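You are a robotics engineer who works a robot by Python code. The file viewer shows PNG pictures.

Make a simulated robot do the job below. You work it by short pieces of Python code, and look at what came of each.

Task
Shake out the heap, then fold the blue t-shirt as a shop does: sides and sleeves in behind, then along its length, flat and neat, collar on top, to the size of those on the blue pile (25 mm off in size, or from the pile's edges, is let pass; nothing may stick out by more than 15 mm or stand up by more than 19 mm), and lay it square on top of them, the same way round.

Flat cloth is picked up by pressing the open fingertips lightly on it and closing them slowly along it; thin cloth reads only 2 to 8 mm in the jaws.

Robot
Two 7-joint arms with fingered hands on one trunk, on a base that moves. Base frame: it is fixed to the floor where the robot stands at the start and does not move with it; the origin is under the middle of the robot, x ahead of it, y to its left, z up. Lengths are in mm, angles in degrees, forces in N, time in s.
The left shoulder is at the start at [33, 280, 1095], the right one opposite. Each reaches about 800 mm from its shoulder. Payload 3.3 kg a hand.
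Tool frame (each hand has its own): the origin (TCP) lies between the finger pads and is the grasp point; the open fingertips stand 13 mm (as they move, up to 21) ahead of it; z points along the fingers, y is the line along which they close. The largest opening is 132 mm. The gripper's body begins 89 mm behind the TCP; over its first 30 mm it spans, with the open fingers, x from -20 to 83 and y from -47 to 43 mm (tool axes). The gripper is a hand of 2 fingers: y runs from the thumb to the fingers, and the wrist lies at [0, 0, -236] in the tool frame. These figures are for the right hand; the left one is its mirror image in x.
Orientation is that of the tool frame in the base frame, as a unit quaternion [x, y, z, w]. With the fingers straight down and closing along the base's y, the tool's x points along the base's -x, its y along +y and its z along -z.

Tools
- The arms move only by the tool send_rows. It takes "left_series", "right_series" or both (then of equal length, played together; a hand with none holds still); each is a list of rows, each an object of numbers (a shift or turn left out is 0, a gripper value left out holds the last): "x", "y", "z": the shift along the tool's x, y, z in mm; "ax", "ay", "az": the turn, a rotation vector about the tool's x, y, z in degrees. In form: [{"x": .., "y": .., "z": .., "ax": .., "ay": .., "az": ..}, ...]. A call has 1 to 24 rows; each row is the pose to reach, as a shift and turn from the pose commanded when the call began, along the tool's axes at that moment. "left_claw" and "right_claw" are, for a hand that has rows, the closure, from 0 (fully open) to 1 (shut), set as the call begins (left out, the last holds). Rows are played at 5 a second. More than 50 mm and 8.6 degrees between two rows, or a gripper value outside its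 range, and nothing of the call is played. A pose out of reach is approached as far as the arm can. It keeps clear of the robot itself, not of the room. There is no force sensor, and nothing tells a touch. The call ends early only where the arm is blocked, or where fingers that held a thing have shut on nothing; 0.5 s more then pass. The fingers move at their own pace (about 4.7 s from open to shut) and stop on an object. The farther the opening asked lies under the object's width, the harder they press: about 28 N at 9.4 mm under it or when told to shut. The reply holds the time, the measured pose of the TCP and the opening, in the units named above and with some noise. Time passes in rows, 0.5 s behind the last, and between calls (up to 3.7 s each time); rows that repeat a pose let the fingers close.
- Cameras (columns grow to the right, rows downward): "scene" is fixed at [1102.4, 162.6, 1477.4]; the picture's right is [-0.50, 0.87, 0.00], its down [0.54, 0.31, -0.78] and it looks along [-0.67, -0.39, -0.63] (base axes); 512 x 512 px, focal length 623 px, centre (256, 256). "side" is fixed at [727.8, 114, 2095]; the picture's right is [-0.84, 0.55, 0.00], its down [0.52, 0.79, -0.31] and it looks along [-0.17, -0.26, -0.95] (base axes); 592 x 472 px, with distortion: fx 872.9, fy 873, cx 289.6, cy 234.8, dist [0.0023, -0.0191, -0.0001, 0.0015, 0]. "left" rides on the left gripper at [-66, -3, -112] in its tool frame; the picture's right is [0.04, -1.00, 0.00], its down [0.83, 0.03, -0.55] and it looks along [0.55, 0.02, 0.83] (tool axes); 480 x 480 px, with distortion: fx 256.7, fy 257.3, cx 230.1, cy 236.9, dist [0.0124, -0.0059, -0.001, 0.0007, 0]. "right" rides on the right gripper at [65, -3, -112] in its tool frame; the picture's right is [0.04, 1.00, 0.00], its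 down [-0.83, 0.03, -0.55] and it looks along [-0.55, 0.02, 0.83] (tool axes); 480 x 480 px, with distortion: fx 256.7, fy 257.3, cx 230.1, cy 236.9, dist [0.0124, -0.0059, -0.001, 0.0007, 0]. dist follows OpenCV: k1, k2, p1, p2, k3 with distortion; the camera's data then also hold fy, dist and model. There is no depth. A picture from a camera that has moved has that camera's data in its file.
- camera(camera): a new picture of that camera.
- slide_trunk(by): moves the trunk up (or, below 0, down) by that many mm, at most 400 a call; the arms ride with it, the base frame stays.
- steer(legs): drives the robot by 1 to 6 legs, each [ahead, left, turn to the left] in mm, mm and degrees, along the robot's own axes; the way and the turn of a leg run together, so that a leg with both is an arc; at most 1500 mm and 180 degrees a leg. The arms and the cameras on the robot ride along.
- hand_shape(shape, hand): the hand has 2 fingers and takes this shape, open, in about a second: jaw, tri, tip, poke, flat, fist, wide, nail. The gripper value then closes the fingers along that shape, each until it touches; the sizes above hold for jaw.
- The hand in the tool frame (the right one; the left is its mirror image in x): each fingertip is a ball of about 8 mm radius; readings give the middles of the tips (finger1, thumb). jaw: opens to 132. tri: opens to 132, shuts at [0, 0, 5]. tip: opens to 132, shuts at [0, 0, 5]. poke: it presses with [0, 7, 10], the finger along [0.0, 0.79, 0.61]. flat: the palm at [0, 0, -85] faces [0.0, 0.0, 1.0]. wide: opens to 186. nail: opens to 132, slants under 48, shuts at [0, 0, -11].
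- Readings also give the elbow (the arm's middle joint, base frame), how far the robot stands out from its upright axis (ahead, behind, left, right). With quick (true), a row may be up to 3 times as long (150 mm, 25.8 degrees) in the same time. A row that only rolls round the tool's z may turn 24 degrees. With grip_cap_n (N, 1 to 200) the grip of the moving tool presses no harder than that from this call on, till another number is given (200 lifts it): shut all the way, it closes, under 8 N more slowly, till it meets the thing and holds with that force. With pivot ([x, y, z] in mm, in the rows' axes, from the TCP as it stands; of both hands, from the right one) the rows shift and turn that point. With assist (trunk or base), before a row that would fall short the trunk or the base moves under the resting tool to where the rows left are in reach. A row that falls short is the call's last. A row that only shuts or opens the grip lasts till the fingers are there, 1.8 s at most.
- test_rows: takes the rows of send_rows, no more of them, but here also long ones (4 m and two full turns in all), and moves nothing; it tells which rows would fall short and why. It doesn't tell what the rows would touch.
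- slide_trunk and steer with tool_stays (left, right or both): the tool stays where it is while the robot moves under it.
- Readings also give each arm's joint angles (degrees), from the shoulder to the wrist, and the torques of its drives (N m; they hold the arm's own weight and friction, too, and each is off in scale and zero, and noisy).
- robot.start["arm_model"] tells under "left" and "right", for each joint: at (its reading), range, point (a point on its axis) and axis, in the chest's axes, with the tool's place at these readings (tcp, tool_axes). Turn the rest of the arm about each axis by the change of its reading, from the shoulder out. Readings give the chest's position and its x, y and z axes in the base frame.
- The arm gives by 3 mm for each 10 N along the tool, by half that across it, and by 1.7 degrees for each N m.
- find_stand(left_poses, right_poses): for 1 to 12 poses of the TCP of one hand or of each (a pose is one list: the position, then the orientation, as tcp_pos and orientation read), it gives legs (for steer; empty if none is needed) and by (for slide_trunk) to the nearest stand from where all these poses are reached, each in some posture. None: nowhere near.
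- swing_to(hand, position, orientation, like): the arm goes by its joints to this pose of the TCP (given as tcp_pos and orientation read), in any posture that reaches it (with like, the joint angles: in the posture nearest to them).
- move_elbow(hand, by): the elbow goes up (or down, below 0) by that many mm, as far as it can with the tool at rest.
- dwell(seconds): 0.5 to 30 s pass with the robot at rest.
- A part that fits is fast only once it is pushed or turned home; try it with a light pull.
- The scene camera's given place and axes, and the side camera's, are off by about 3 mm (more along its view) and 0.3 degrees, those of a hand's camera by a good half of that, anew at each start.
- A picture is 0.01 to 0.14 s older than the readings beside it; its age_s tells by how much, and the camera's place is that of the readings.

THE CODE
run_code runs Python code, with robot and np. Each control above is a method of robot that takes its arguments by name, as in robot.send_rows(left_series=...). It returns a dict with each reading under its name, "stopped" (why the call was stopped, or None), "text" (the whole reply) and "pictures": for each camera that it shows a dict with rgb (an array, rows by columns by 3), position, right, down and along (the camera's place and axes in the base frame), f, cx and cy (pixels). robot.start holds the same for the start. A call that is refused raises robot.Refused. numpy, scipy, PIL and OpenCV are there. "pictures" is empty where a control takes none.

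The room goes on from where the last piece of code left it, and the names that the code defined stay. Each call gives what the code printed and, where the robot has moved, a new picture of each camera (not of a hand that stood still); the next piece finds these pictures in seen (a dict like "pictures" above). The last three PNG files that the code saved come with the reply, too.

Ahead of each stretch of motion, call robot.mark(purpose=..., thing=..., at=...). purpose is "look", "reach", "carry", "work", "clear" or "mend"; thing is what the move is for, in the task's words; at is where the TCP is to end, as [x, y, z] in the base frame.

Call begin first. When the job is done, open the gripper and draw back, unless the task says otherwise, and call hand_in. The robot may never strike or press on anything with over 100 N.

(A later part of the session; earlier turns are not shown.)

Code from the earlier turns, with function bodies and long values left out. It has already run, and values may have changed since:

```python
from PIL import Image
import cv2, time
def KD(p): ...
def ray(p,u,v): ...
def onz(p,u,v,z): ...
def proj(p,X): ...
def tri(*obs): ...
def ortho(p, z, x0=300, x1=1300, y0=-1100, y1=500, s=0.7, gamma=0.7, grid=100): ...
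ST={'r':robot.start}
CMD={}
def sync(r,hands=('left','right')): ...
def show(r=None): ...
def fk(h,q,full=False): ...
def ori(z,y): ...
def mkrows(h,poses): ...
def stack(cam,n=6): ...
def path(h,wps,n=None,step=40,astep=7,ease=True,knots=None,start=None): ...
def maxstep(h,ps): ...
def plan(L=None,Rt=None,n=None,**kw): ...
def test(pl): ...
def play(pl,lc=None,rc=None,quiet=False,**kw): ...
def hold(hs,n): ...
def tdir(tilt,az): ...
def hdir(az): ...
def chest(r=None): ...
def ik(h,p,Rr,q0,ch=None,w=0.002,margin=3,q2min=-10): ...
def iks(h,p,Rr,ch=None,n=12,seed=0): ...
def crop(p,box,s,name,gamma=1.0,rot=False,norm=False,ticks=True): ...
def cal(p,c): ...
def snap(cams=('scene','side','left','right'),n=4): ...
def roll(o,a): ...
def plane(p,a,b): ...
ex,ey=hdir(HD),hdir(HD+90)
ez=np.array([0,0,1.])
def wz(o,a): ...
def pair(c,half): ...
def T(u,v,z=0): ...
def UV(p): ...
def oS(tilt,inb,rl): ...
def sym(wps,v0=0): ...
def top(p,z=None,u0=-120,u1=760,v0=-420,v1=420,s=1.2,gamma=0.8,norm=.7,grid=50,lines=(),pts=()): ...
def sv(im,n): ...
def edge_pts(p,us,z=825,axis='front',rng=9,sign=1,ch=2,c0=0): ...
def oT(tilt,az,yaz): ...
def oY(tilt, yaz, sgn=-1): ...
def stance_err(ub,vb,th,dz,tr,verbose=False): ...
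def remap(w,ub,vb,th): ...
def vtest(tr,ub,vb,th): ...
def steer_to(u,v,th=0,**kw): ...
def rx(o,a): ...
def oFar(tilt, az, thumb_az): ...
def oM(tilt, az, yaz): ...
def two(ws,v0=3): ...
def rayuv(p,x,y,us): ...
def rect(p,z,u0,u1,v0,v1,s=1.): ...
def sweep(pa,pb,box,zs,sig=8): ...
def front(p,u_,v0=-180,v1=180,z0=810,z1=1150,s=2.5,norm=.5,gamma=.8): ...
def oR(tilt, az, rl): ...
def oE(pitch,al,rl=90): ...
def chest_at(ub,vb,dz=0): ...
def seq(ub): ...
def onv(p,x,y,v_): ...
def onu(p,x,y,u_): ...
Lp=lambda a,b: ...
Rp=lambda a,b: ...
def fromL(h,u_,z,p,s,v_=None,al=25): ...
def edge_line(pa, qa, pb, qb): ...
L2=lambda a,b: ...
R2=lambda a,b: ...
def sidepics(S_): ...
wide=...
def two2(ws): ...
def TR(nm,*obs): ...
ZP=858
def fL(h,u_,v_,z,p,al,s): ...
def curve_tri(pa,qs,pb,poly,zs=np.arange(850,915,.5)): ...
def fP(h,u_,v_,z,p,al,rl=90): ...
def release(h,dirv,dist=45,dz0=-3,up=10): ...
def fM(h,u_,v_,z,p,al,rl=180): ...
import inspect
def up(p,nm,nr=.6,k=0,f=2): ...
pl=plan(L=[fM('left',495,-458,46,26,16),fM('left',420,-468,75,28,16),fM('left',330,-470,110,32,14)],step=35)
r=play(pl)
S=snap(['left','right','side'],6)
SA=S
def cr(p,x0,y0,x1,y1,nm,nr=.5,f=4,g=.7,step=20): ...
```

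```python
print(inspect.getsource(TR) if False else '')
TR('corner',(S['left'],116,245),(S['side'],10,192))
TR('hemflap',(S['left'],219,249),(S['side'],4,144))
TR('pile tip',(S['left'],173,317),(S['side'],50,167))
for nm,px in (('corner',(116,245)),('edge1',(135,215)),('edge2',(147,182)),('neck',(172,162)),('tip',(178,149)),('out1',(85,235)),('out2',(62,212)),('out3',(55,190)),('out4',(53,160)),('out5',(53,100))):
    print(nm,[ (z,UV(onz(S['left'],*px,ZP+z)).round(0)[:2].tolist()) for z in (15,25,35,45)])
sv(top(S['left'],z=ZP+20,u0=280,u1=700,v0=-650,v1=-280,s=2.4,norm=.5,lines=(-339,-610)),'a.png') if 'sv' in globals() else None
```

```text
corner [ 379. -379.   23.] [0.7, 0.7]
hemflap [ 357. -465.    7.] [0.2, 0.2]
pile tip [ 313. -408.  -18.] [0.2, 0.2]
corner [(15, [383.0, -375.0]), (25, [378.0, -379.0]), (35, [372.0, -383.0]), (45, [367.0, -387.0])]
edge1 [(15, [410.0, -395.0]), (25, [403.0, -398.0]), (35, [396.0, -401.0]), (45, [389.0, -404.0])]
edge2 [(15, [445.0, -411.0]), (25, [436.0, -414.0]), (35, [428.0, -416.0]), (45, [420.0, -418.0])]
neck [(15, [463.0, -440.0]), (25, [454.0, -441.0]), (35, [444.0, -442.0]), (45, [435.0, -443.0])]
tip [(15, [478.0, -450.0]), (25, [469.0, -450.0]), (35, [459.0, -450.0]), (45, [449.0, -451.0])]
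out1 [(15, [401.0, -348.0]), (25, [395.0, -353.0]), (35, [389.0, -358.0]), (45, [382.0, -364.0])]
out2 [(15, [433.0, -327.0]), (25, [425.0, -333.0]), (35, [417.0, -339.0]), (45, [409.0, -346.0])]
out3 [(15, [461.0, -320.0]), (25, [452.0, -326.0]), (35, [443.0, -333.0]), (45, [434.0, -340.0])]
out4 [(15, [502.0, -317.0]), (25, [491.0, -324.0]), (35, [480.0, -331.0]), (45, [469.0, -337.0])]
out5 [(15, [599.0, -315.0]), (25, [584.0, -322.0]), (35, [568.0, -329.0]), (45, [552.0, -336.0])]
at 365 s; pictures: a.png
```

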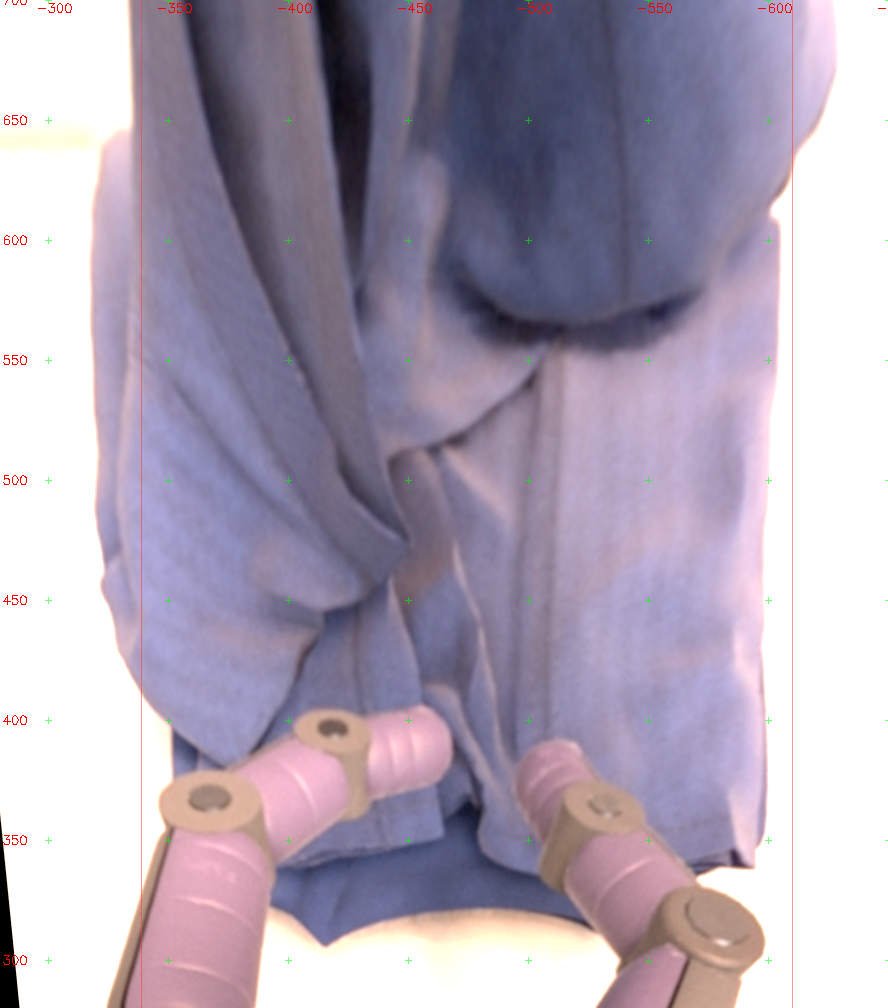

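```python
print([ (j['range']) for j in robot.start['arm_model']['left']['joints']] if 'joints' in robot.start['arm_model']['left'] else robot.start['arm_model']['left'])
for al in (10,0,-10):
  for p in (38,44):
    pl=plan(L=[fL('left',345,-455,80,36,8,24),fL('left',385,-438,40,p,al,24)],step=35)
    pl['left']+=path('left',[fL('left',440,-425,23,p,al,24),fL('left',425,-398,24,p,al,24)],start=pl['left'][-1],n=5)
    r=test(pl);print(al,p,len(pl['left']),r['text'][:200].replace('\n',' | '))
```

```text
{'at': [156.27, -13.91, -119.91, 69.41, -73.99, 72.26, -103.54], 'range': [[-66.0, 170.0], [-23.0, 147.0], [-147.0, 147.0], [2.0, 144.0], [-84.0, 84.0], [-115.0, 115.0], [-172.0, 172.0]], 'point': [[16.7, 215.4, 0.6], [16.7, 281.4, 0.5], [50.6, 260.5, 78.2], [140.3, 187.9, 248.6], [243.1, 17.2, 265.9], [309.9, 33.0, 248.8], [313.6, 33.0, 193.9]], 'axis': [[-0.0001, -1.0, 0.0011], [-0.9167, 0.0005, 0.3997], [-0.3879, 0.2395, -0.89], [0.8425, 0.4837, -0.2371], [-0.2317, -0.0719, -0.9701], [-0.235, 0.9719, -0.0159], [-0.0669, 0.0001, 0.9978]], 'slides': [False, False, False, False, False, False, False], 'tcp': [325.8, 33.0, 12.9], 'tool_axes': [[-0.9978, -0.0014, -0.0669], [-0.0014, 1.0, -0.0002], [0.0669, -0.0001, -0.9978]]}
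TEST 23 rows: every row is in reach
left fingertips at the last pose, as now bent (base frame): [[868.0, -536.0, 888.0], [887.0, -540.0, 913.0]]
10 38 23 every row is in reach | left fingertips at the last pose, as now bent (base frame): [[868.0, -536.0, 888.0], [887.0, -540.0, 913.0]]
TEST 23 rows: every row is in reach
left fingertips at the last pose, as now bent (base frame): [[869.0, -536.0, 887.0], [890.0, -541.0, 910.0]]
10 44 23 every row is in reach | left fingertips at the last pose, as now bent (base frame): [[869.0, -536.0, 887.0], [890.0, -541.0, 910.0]]
TEST 23 rows: every row is in reach
left fingertips at the last pose, as now bent (base frame): [[868.0, -535.0, 888.0], [888.0, -536.0, 913.0]]
0 38 23 every row is in reach | left fingertips at the last pose, as now bent (base frame): [[868.0, -535.0, 888.0], [888.0, -536.0, 913.0]]
TEST 23 rows: every row is in reach
left fingertips at the last pose, as now bent (base frame): [[869.0, -535.0, 887.0], [891.0, -536.0, 910.0]]
0 44 23 every row is in reach | left fingertips at the last pose, as now bent (base frame): [[869.0, -535.0, 887.0], [891.0, -536.0, 910.0]]
TEST 23 rows: every row is in reach
left fingertips at the last pose, as now bent (base frame): [[868.0, -534.0, 888.0], [888.0, -532.0, 913.0]]
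-10 38 23 every row is in reach | left fingertips at the last pose, as now bent (base frame): [[868.0, -534.0, 888.0], [888.0, -532.0, 913.0]]
TEST 24 rows: left hand would fall short: row 20 (row 20: the arm would meet the robot's body; short by 9.0 mm and 0.0 degrees; another posture of the arm reaches the last pose; with assist the robot looks for a place from which the rows are in reach)
left fingertips at the last pose, as now bent (base frame): [[869.0, -534.0, 887.0], [891.0, -531.0, 910.0]]
-10 44 24 left hand would fall short: row 20 (row 20: the arm would meet the robot's body; short by 9.0 mm and 0.0 degrees; another posture of the arm reaches the last pose; with assist the robot looks for a pl
at 365 s; pictures: scene, side
```

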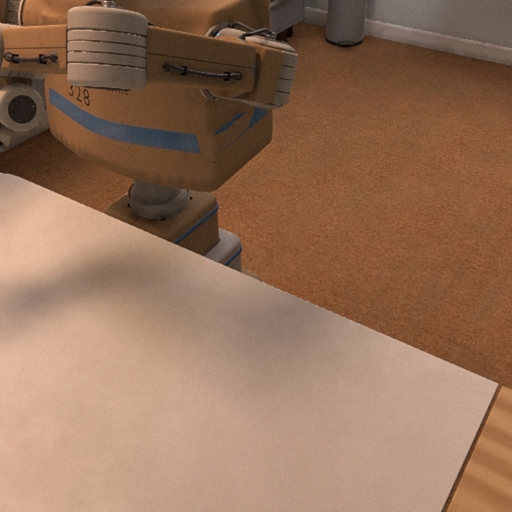

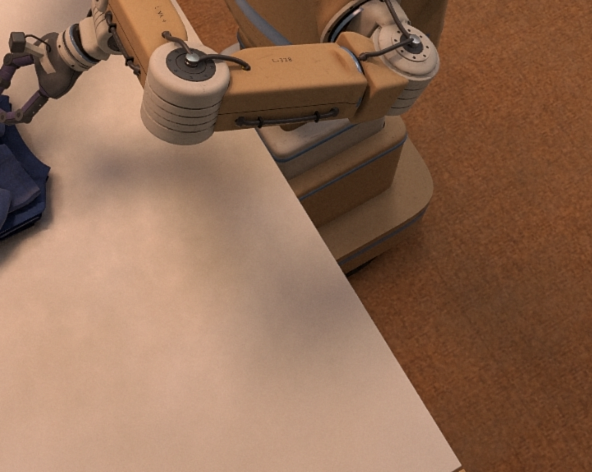

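```python
pl=plan(L=[fL('left',345,-452,72,35,4,24),fL('left',378,-428,36,38,-4,24)],step=35)
r=test(pl);assert 'every row' in r['text']
robot.mark(purpose='mend',thing='blue t-shirt',at=[float(x) for x in pl['left'][-1][0]])
r=play(pl,lc=0.76)
SB=snap(['left','right','side'],5)
wide(SB);cr(SB['side'],0,90,110,270,'c.png',.45,6)
```

```text
TEST 18 rows: every row is in reach
left fingertips at the last pose, as now bent (base frame): [[820.0, -561.0, 900.0], [839.0, -561.0, 925.0]]
t 369.2 stopped None base [253.1, -557.3, -3.2] chest [271.6, -560.0, 1098.0] [0.9962, -0.056, -0.066]
  left [825.2, -561.4, 915.7] z [ 0.79  0.   -0.61] y [-0.61 -0.   -0.79] w 31.3 q [113.5, -11.0, -111.6, 79.6, -72.6, -28.4, 5.2] elb [564.0, -377.0, 1184.0]
  right [962.6, -598.3, 1095.7] z [ 0.81  0.44 -0.37] y [-0.33 -0.18 -0.93] w 0.0 q [111.7, 4.9, -97.8, 51.8, -31.4, -4.7, -68.6] elb [549.0, -853.0, 1185.0]
  err left [ 1.  -0.6 -0.3] 0.2
at 369 s; pictures: scene, left, side, a.png, b.png, c.png
```

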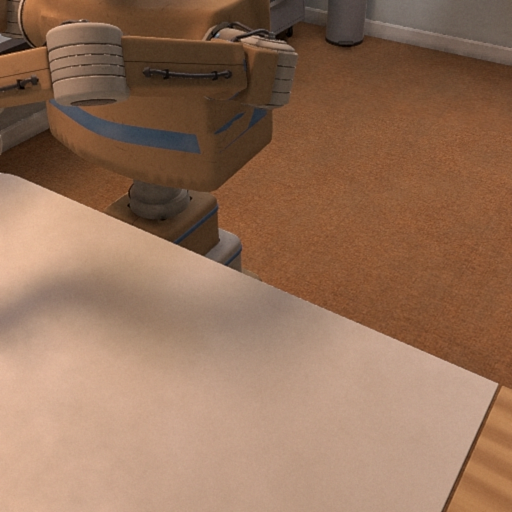

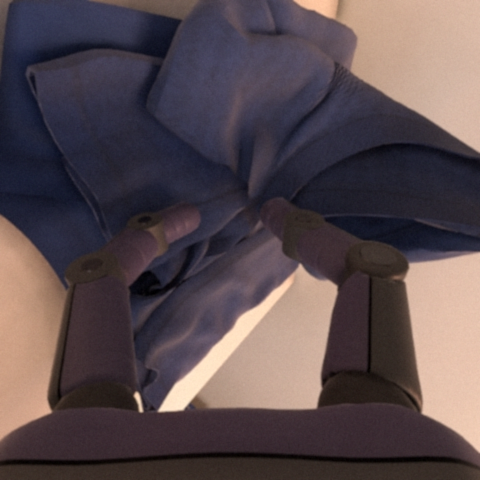

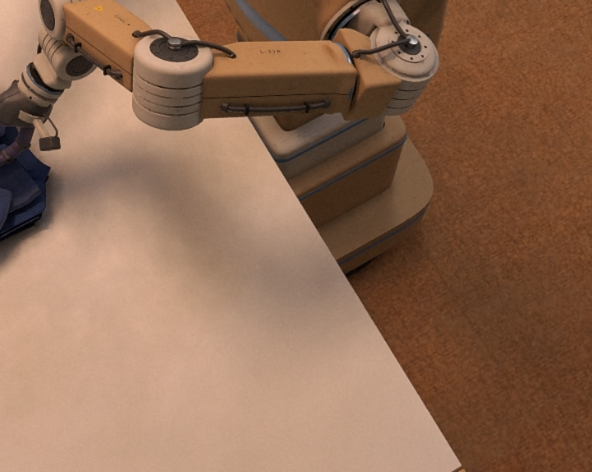

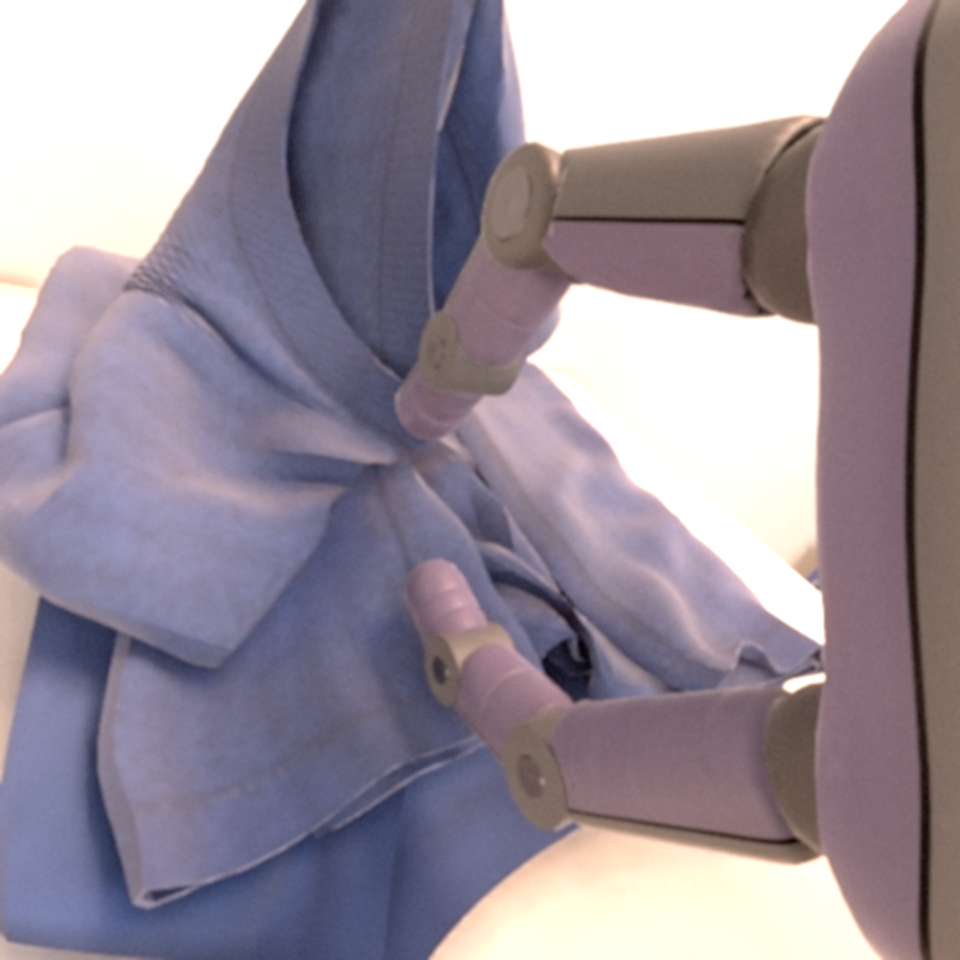

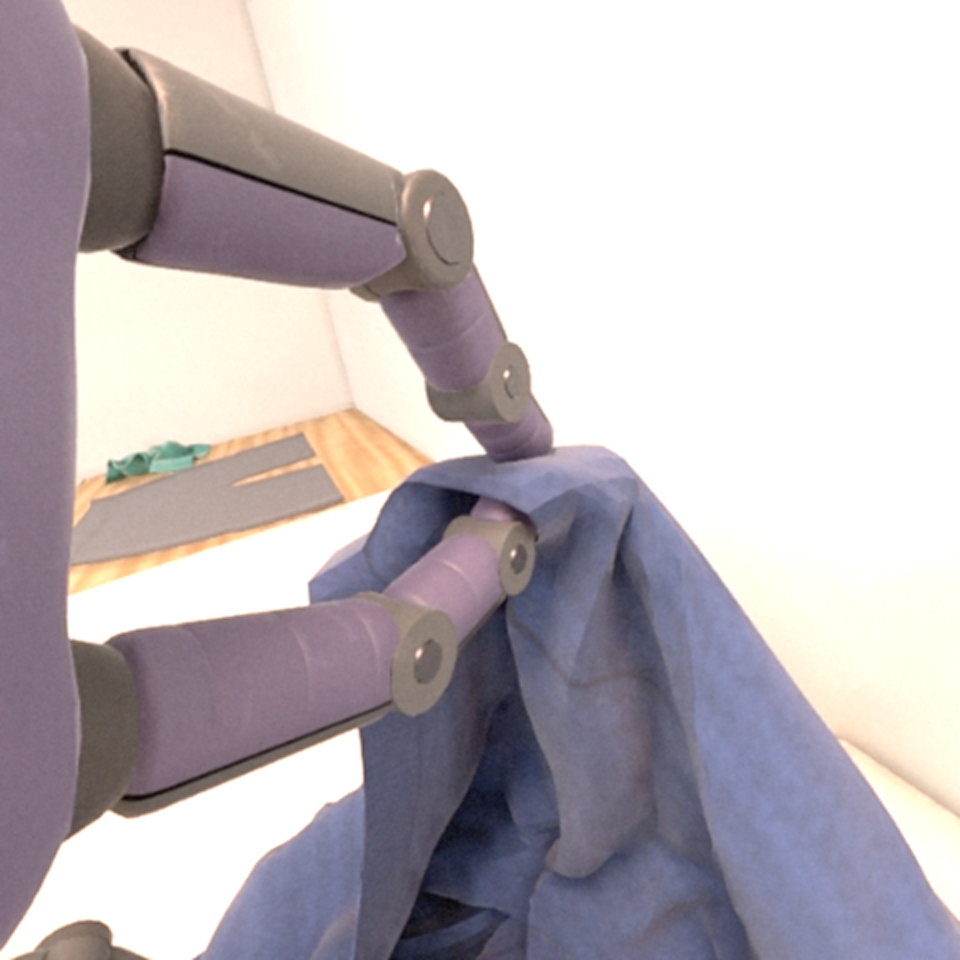

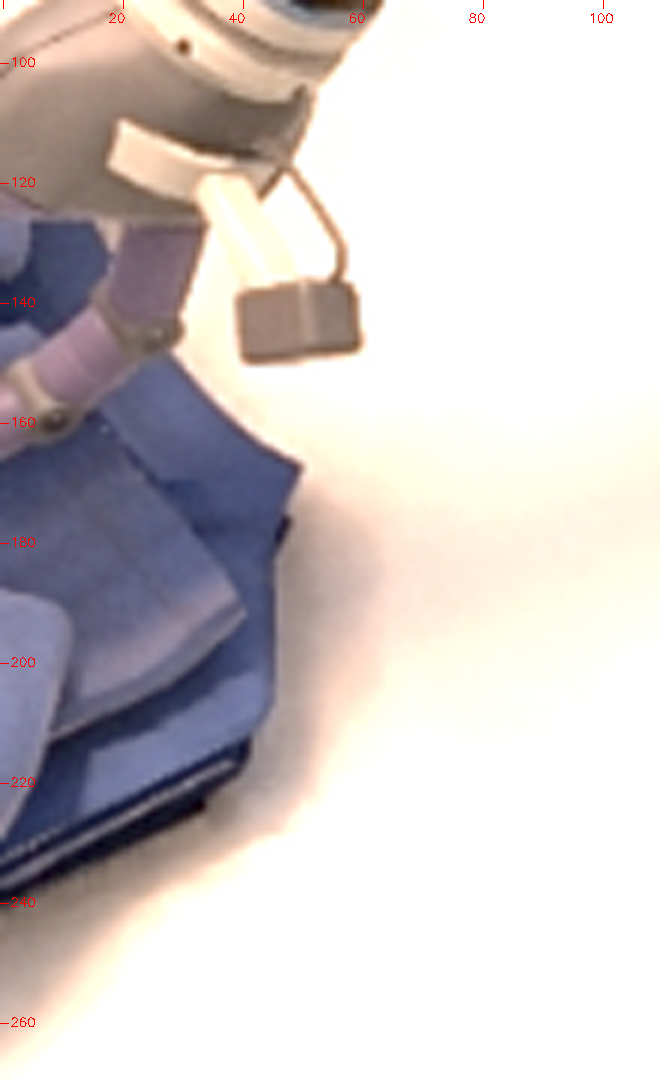

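```python
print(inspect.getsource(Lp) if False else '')
for nm,a,b in (('corner',(116,245),(218,665)),('kink',(147,182),(332,500)),('fold',(150,177),(385,462)),('wr',(125,174),(275,450)),('collar kink',(147,134),(372,350)),('lobe',(55,190),(5,545)),('notch',(63,179),(68,407))):
    TR(nm,(SA['left'],*a),(SB['left'],*Lp(*b)))
res=sweep(SA['left'],SB['left'],(340,520,-480,-320),np.arange(ZP+0,ZP+90,1.),6)
print(type(res),[getattr(x,'shape',None) for x in res] if isinstance(res,tuple) else res.shape)
cr(dict(rgb=np.ascontiguousarray(np.rot90(SB['left']['rgb'],1))),0,110,260,380,'a.png',.5,4)
```

```text
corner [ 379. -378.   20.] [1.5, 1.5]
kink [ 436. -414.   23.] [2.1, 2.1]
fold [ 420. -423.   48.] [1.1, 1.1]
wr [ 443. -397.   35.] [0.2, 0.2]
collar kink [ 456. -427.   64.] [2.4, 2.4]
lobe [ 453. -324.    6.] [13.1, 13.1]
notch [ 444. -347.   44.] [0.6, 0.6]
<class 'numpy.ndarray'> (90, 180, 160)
at 369 s; pictures: a.png
```

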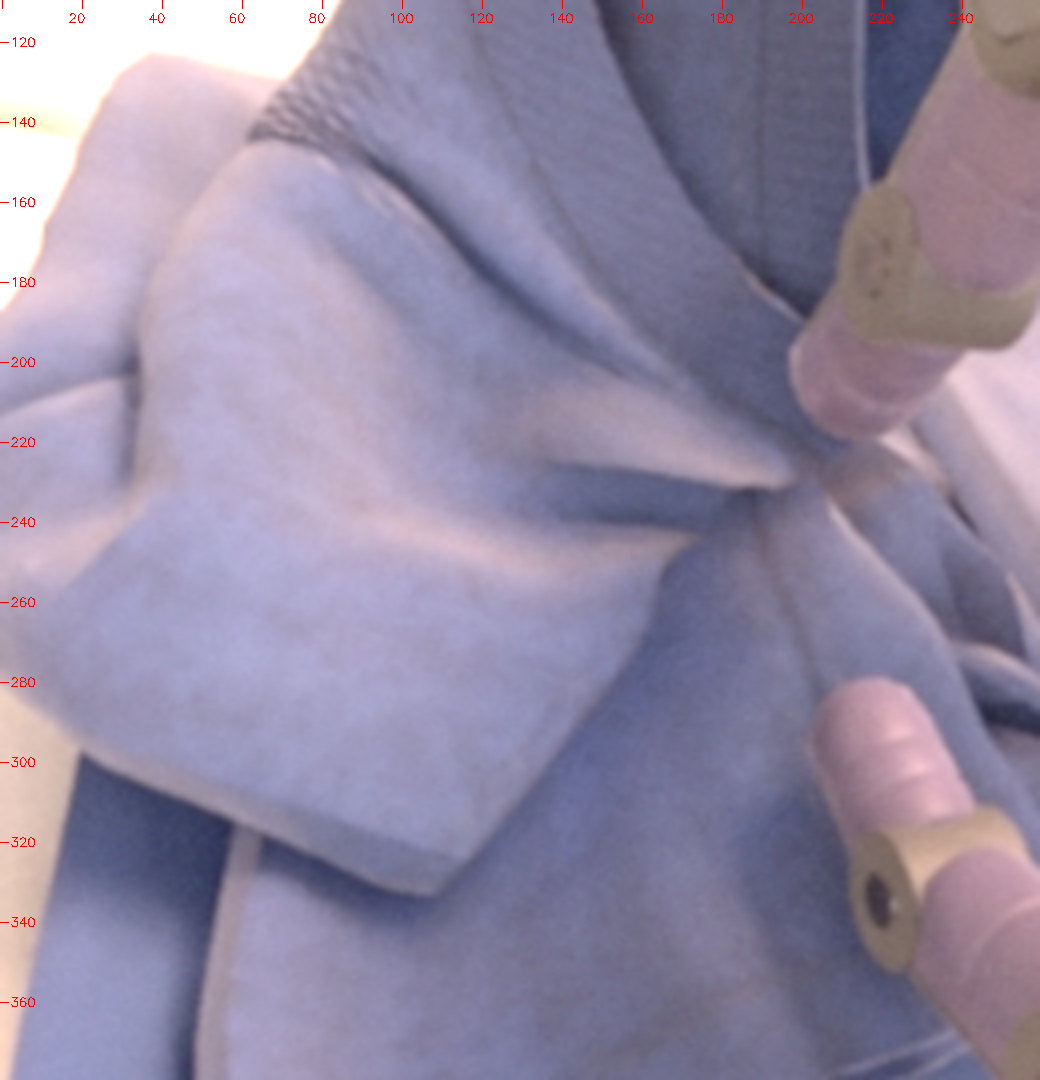

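```python
polyB=[Lp(2*x,2*y) for x,y in [(108,333),(120,321),(135,302),(150,283),(161,266),(166,251),(175,244),(187,232),(197,230),(205,224),(212,220)]]
qs=[(116,245),(124,236),(131,222),(138,208),(142,196),(147,187),(148,180),(155,175),(163,171),(172,162)]
zs=np.arange(ZP,ZP+100,.5)
try:
    print(curve_tri(SA['left'],qs,SB['left'],polyB,zs))
except Exception as e: print('E',e)
import matplotlib
zs=np.arange(ZP+0,ZP+90,1.)
best=res.argmax(0) if res.mean()>-1 and res.max()<=1.01 else res.argmin(0)
print(res.min(),res.max())
for i in range(0,180,10): print(520-i,' '.join('%3d'%best[i,j] for j in range(5,160,10)))
print('   ',' '.join('%3d'%(320+j) for j in range(5,160,10)))
```

```text
(116, 245) [ 373. -382.   33.] 0.1
(124, 236) [ 384. -387.   26.] 0.3
(131, 222) [ 393. -396.   30.] 0.3
(138, 208) [ 405. -404.   32.] 0.1
(142, 196) [ 416. -409.   32.] 0.2
(147, 187) [ 422. -415.   36.] 0.0
(148, 180) [ 420. -420.   47.] 1.1
(155, 175) [ 429. -425.   40.] 0.0
(163, 171) [ 452. -430.   16.] 0.2
(172, 162) [ 475. -439.    2.] 0.0
None
Traceback (most recent call last):
  File "code154", line 7, in <module>
    import matplotlib
ModuleNotFoundError: No module named 'matplotlib'
at 369 s; pictures: none, as the robot has not moved
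```

```python
print(res.min(),res.max())
best=res.argmax(0);sc=res.max(0)
for i in range(0,180,10): print(520-i,' '.join(('%3d'%best[i,j] if sc[i,j]>.6 else '  .') for j in range(5,160,10)))
print('   ',' '.join('%3d'%(320+j) for j in range(5,160,10)))
# hem seam on the left flap
curve_tri(SA['left'],[(163,180),(166,192),(171,205),(186,245),(191,255)],SB['left'],[Lp(2*x,2*y) for x,y in [(188,232),(192,248),(199,267),(203,283),(215,330),(228,360),(236,375)]],np.arange(ZP-10,ZP+50,.5))
```

```text
-0.98208064 0.95310605
520  21   .   .   .  38  89  40  39   .  37  37  52  11   .  84   1
510   .   .   .   .  37  36  38  37  36  36  36   .  12   .  81   .
500   7   .   .   .  36  32  32  35  35   .   .   .   .   .   .   .
490   6   .   .   .   6  61  62  64  34  85  32   .   .   .   .   .
480   2   .   .   .   .  60  59  61   .   .   .   .   .   .   .   .
470   0   0   .   .   .   .  53  52  53  68  68   .   .   .   .   .
460   .   .   .   .   .   .  49  48  48   .  63  64   .   .   .   .
450   .   .   .   .   .  89   .  38  44  45  63   .   .   .   .  20
440   .   .   .   .  89  89  29  39  41  42  41  41  28  28   .  20
430   .   .   .   .  89  89  29  31  42  42  40  28  28  28   .  22
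420   .   .   .   .   .   .  32  33  34  34  40  27  27  27   .  22
410   .   .   .   .   .   .  31  31  34  35   .  26   .   .   .  21
400   .   .   .   .  17  31  31  31  33   .   .   .   .   .   .  48
390   .   .   .  17  18   .  31  31  35   0   .   .  20   .   .   .
380   .   .   .   .   .   .   .  33   .   .   .   .   .   .   .   2
370   .   .   .   .   .   .   .   .   .   .   .   .   .   .   .   3
360   .   .   .   .   .   .   .   .   .   .   .   .  71  13  13   3
350   .   .   .   .   .   .   .   8   8   .   .   .   .   .  87   .
    325 335 345 355 365 375 385 395 405 415 425 435 445 455 465 475
(163, 180) [ 431. -430.   30.] 0.2
(166, 192) [ 418. -430.   28.] 0.3
(171, 205) [ 406. -431.   22.] 0.2
(186, 245) [ 370. -436.    5.] 0.4
(191, 255) [ 361. -438.    1.] 0.2
at 369 s; pictures: none, as the robot has not moved
```

```python
pl=plan(L=[fL('left',387,-418,25,39,-4,24),fL('left',398,-405,22,40,-4,24),fL('left',407,-394,23,40,-4,24)],n=8)
r=test(pl);assert 'every row' in r['text']
robot.mark(purpose='mend',thing='blue t-shirt',at=[float(x) for x in pl['left'][-1][0]])
r=play(pl)
SC=snap(['left','right','side'],5)
cr(dict(rgb=np.ascontiguousarray(np.rot90(SC['left']['rgb'],1))),80,150,340,420,'a.png',.5,4);cr(SC['side'],0,90,110,270,'c.png',.45,6)
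```

```text
TEST 8 rows: every row is in reach
left fingertips at the last pose, as now bent (base frame): [[846.0, -529.0, 881.0], [877.0, -529.0, 917.0]]
t 371.4 stopped None base [253.1, -557.3, -3.2] chest [271.9, -559.7, 1097.2] [0.9962, -0.056, -0.0665]
  left [857.0, -529.1, 902.4] z [ 0.77  0.01 -0.64] y [-0.64 -0.   -0.77] w 31.6 q [112.4, -5.6, -115.0, 77.2, -65.3, -26.1, -3.1] elb [574.0, -350.0, 1179.0]
  right [962.9, -598.1, 1095.2] z [ 0.81  0.44 -0.37] y [-0.33 -0.18 -0.93] w 0.0 q [111.7, 4.9, -97.8, 51.7, -31.5, -4.6, -68.6] elb [549.0, -853.0, 1185.0]
  err left [ 0.9 -0.4 -0.2] 0.3
at 372 s; pictures: scene, left, side, a.png, c.png
```

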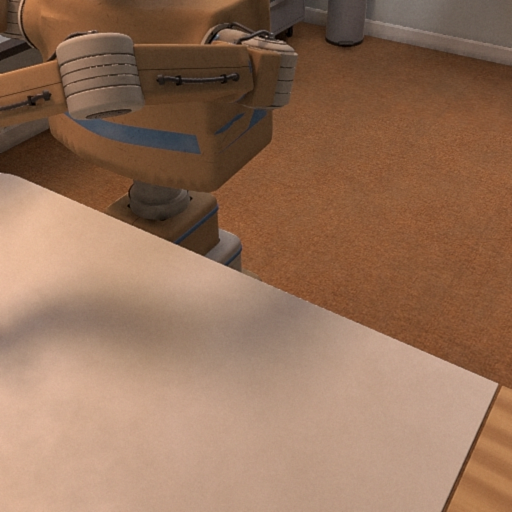

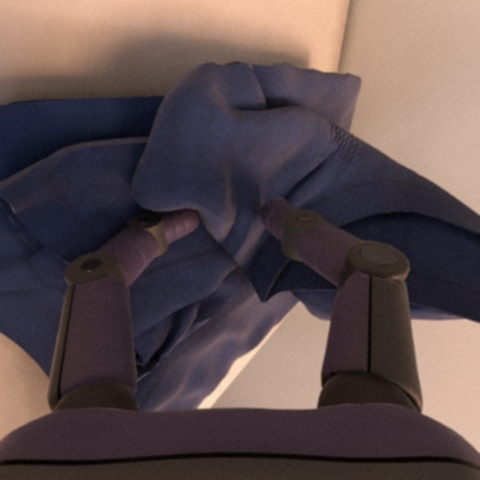

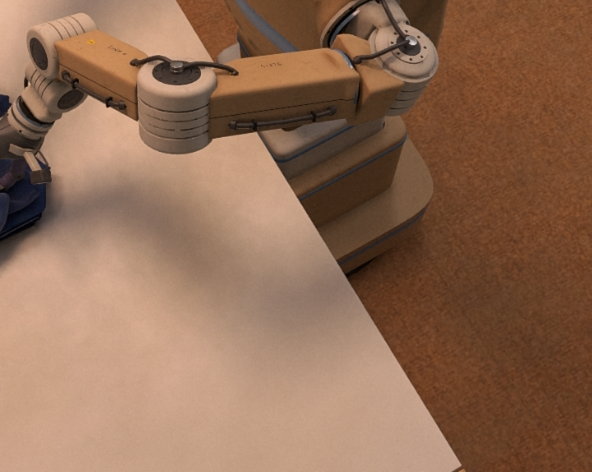

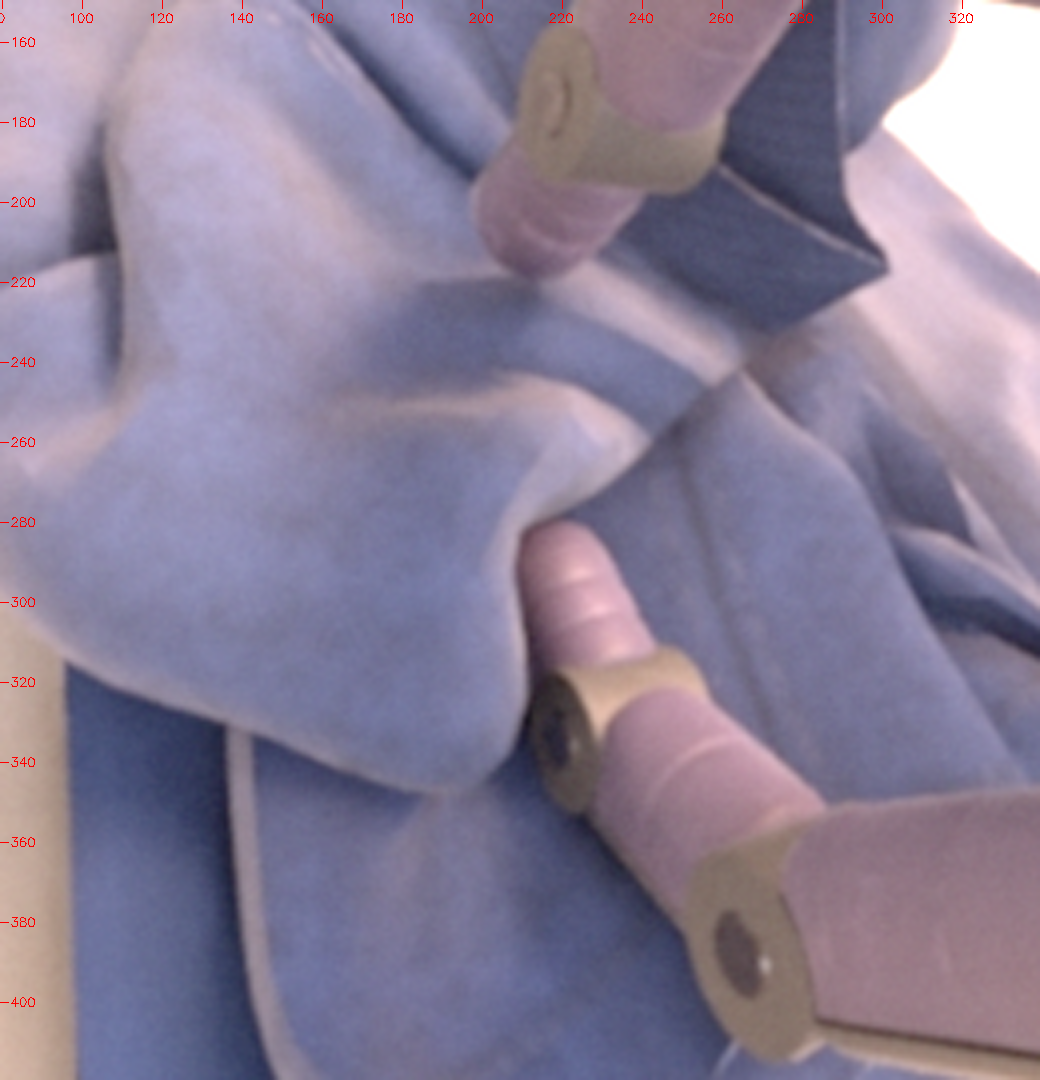

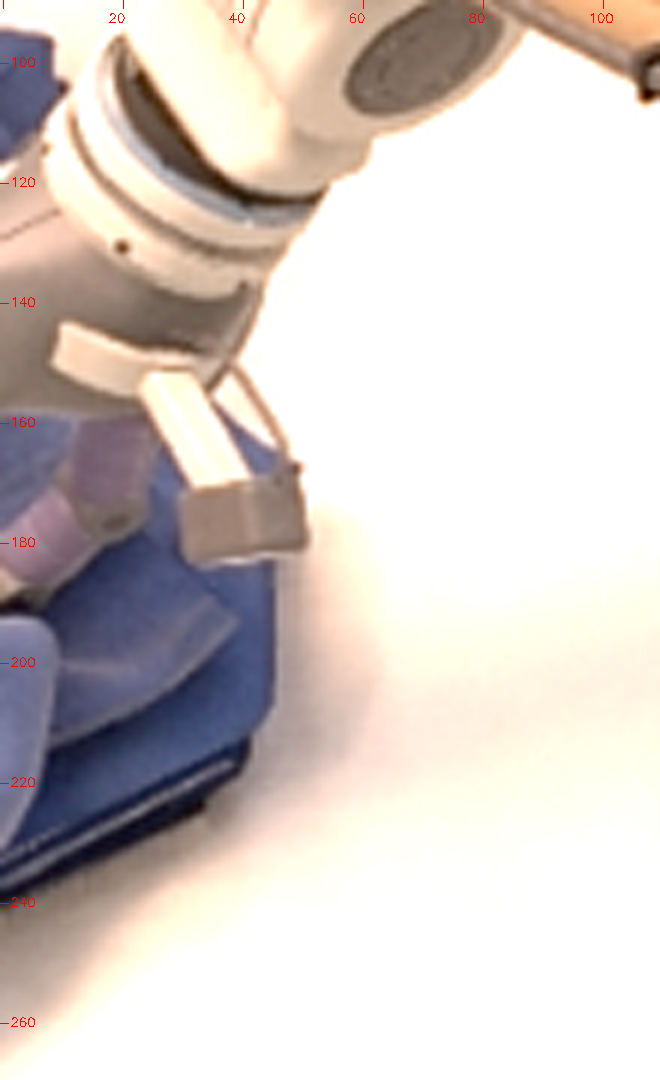

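```python
c,oo=CMD['left']
rows=[(c+(ex*.5+ey*.8)*s-ez*d,oo) for s,d in [(0.5,0.3),(1,1),(2,2),(3,3),(3.5,3.5),(4,4),(4,4),(4,4)]]
robot.mark(purpose='mend',thing='blue t-shirt',at=[float(x) for x in rows[-1][0]])
r=play({'left':rows},lc=1.0)
print([k for k in r if 'tip' in k or 'finger' in k])
def gap(h,r=None):
    r=r or ST['r']
    for k in r:
        if k.startswith(h) and ('tip' in k or 'finger' in k): print(k,r[k])
gap('left');gap('right')
SC=snap(['left','right','side'],5)
cr(dict(rgb=np.ascontiguousarray(np.rot90(SC['left']['rgb'],1))),80,130,340,400,'a.png',.5,4)
```

```text
t 375.0 stopped None base [253.1, -557.3, -3.2] chest [271.9, -559.8, 1097.2] [0.9962, -0.056, -0.0665]
  left [859.2, -526.1, 898.4] z [ 0.77  0.01 -0.64] y [-0.64 -0.   -0.77] w 0.0 q [111.9, -5.2, -115.5, 77.2, -64.6, -26.5, -3.6] elb [575.0, -348.0, 1176.0]
  right [962.8, -598.1, 1095.4] z [ 0.81  0.44 -0.37] y [-0.33 -0.18 -0.93] w 0.0 q [111.8, 4.9, -97.8, 51.7, -31.5, -4.6, -68.6] elb [549.0, -853.0, 1185.0]
  err left [ 0.9 -0.5 -0.2] 0.3
['left_fingertips', 'right_fingertips']
left_fingertips [[0.1, 7.7, 6.0], [0.4, -5.0, 5.1]]
right_fingertips [[-0.3, 6.6, 7.0], [0.5, -4.7, 3.8]]
at 375 s; pictures: scene, left, side, a.png
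```

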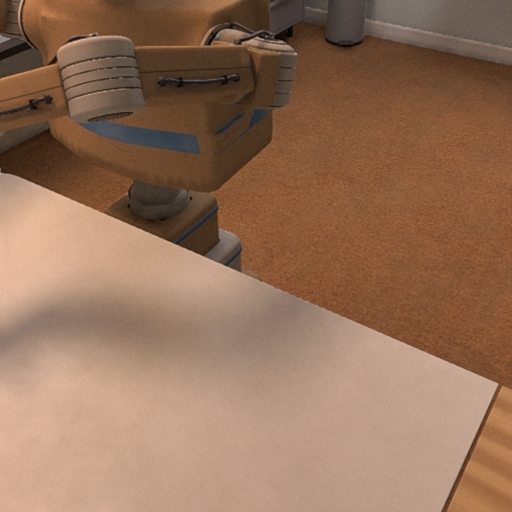

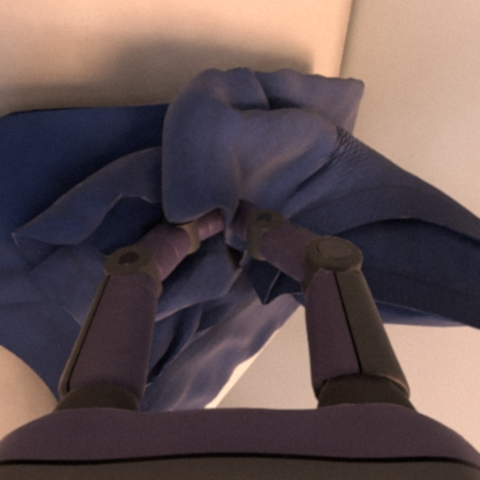

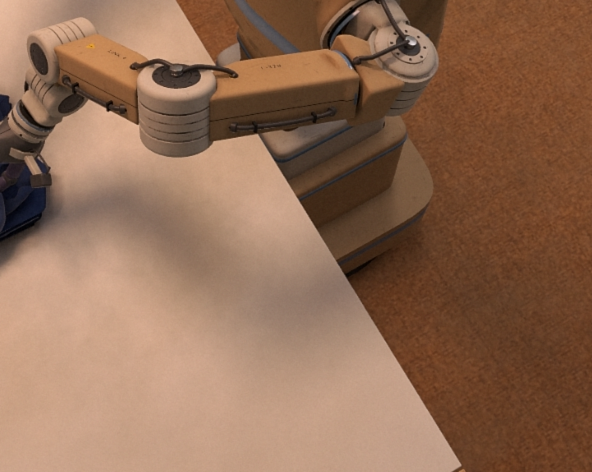

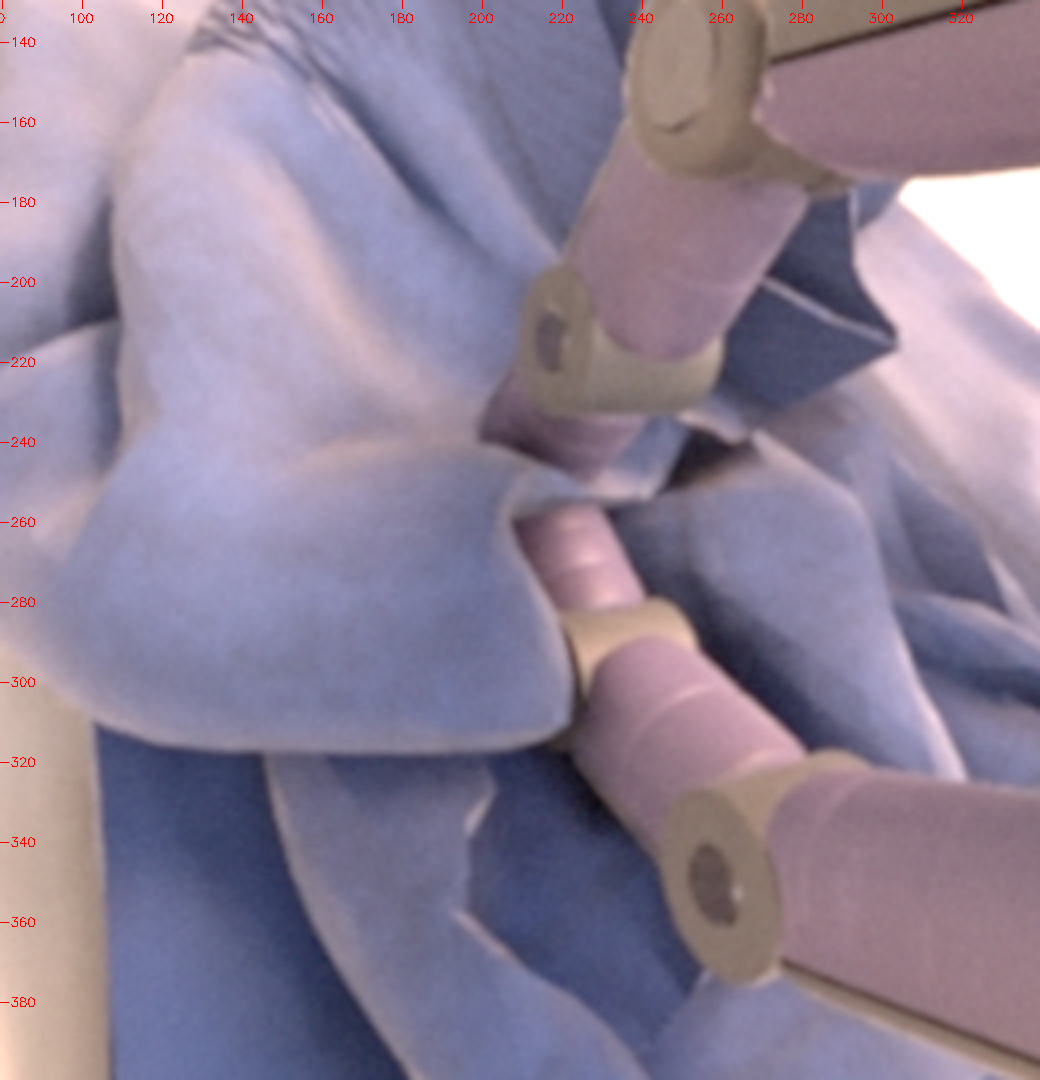

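```python
wide(SC);cr(SC['side'],0,90,110,270,'c.png',.45,6)
cr(dict(rgb=np.ascontiguousarray(np.rot90(SC['left']['rgb'],1))),80,220,420,480,'b.png',.4,3)
print(UV(onz(SC['left'],12,235,ZP+8)),UV(onz(SB['left'],27,70,ZP+8)))
```

```text
[ 343.79118381 -375.71411992  866.        ] [ 339.23410066 -365.05679602  866.        ]
at 375 s; pictures: a.png, c.png, b.png
```

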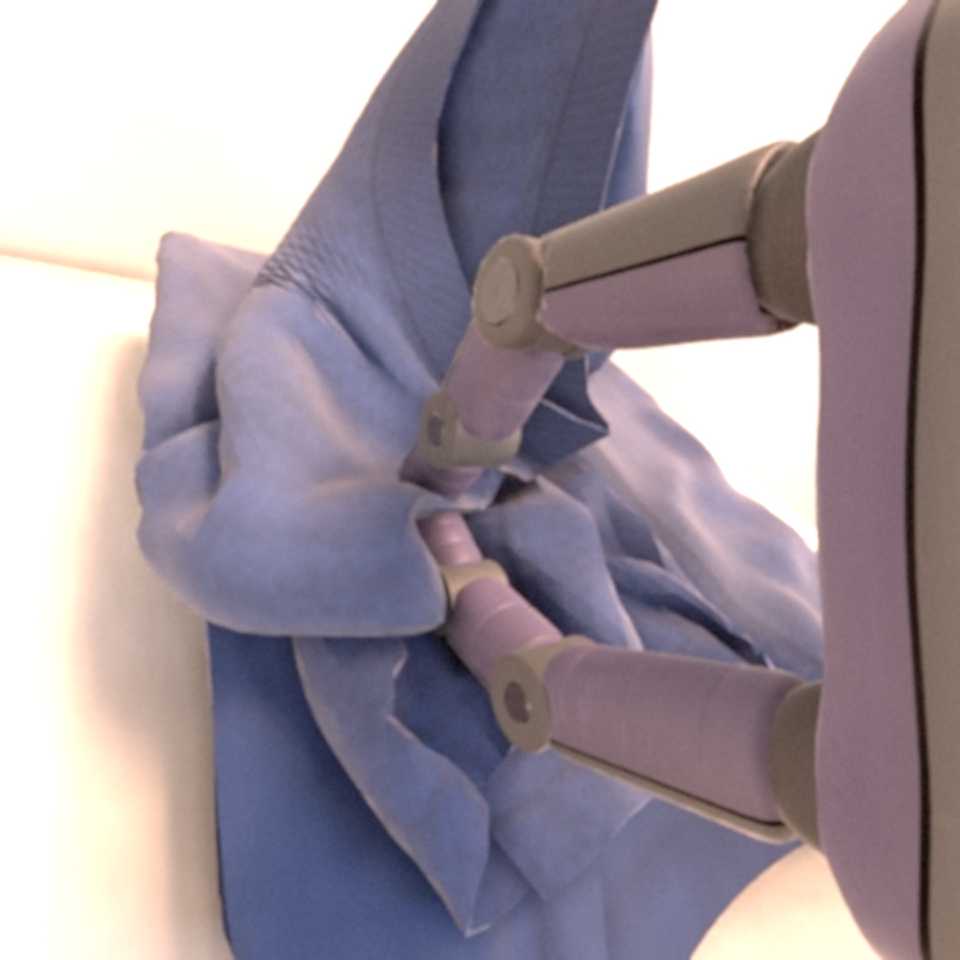

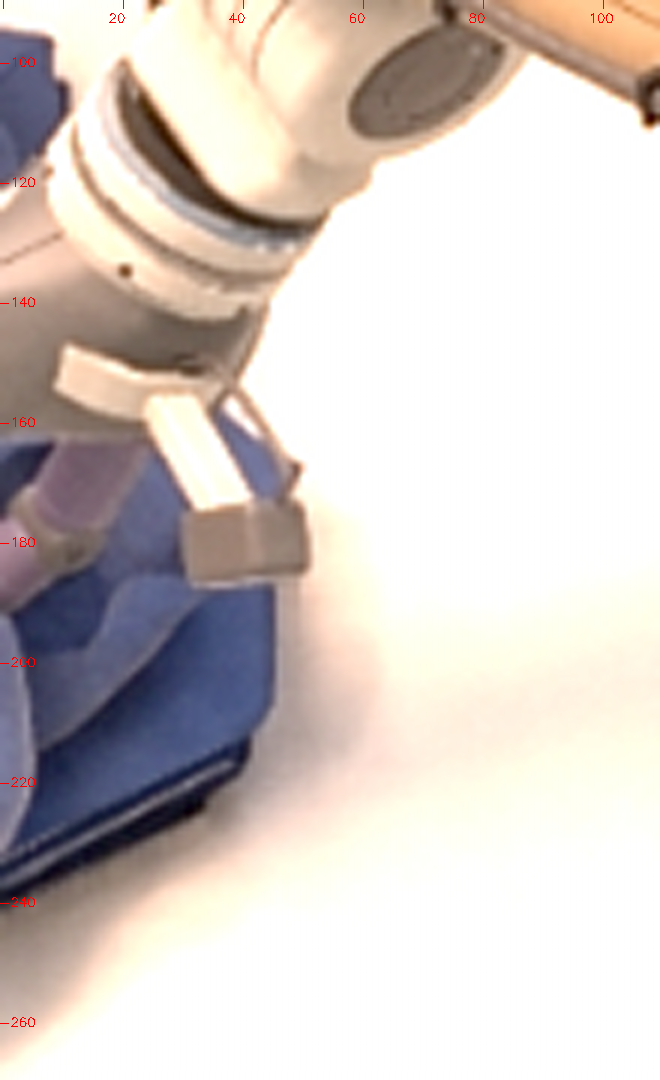

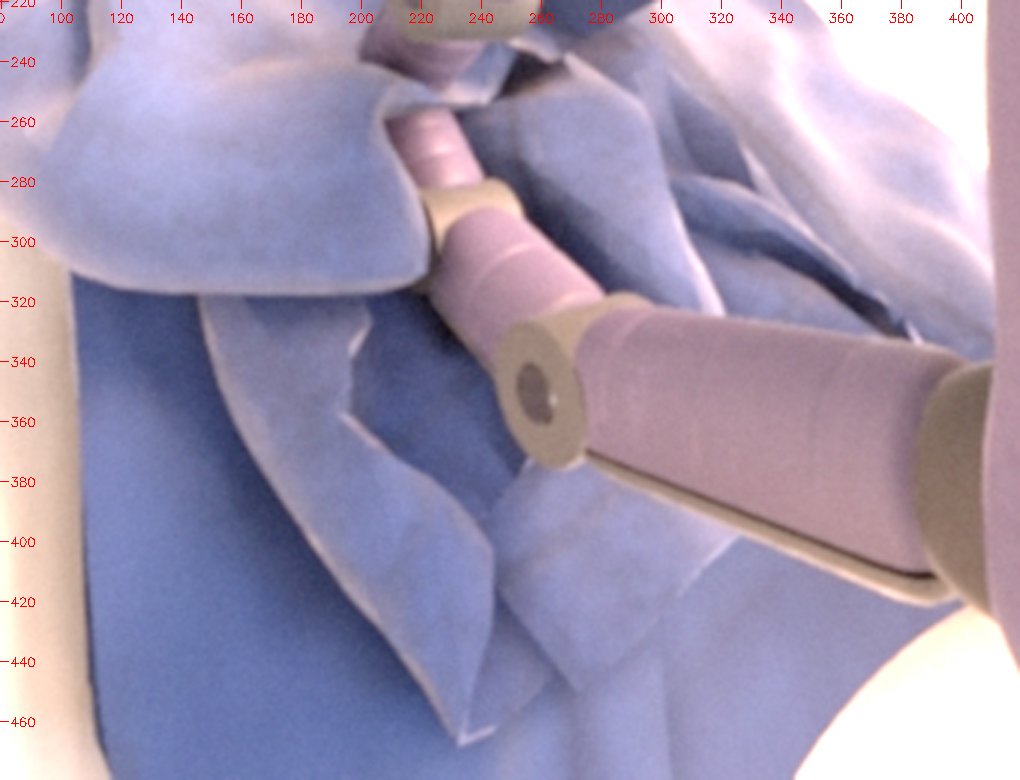

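```python
print(UV(CMD['left'][0]+CMD['left'][1].apply([0,0,6])))
pl=plan(L=[fP('left',408,-386,38,40,-3),fP('left',396,-378,48,40,0),fP('left',390,-372,66,40,4)],n=7)
r=test(pl);assert 'every row' in r['text']
robot.mark(purpose='mend',thing='blue t-shirt',at=[float(x) for x in pl['left'][-1][0]])
r=play(pl);gap('left')
SC=snap(['left','right','side'],5)
wide(SC);cr(SC['side'],0,90,110,270,'c.png',.45,6)
cr(dict(rgb=np.ascontiguousarray(np.rot90(SC['left']['rgb'],1))),60,180,400,480,'b.png',.4,3)
```

```text
[ 425.15350187 -389.67043711  894.74227903]
TEST 7 rows: every row is in reach
left fingertips at the last pose, as now bent (base frame): [[826.0, -506.0, 918.0], [833.0, -507.0, 928.0]]
t 376.8 stopped None base [253.1, -557.3, -3.2] chest [271.8, -559.4, 1097.2] [0.9962, -0.056, -0.0664]
  left [825.4, -505.5, 928.2] z [ 0.76 -0.1  -0.64] y [-0.64  0.09 -0.76] w 0.0 q [117.8, 6.5, -112.1, 97.3, -64.4, -28.5, -4.3] elb [573.0, -289.0, 1208.0]
  right [962.9, -597.7, 1095.4] z [ 0.81  0.44 -0.37] y [-0.33 -0.18 -0.93] w 0.0 q [111.7, 4.9, -97.8, 51.7, -31.5, -4.6, -68.6] elb [549.0, -852.0, 1185.0]
  err left [ 1.1 -0.4  0.3] 0.1
left_fingertips [[0.1, 7.7, 6.0], [0.4, -5.0, 5.1]]
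at 377 s; pictures: scene, left, side, a.png, c.png, b.png
```

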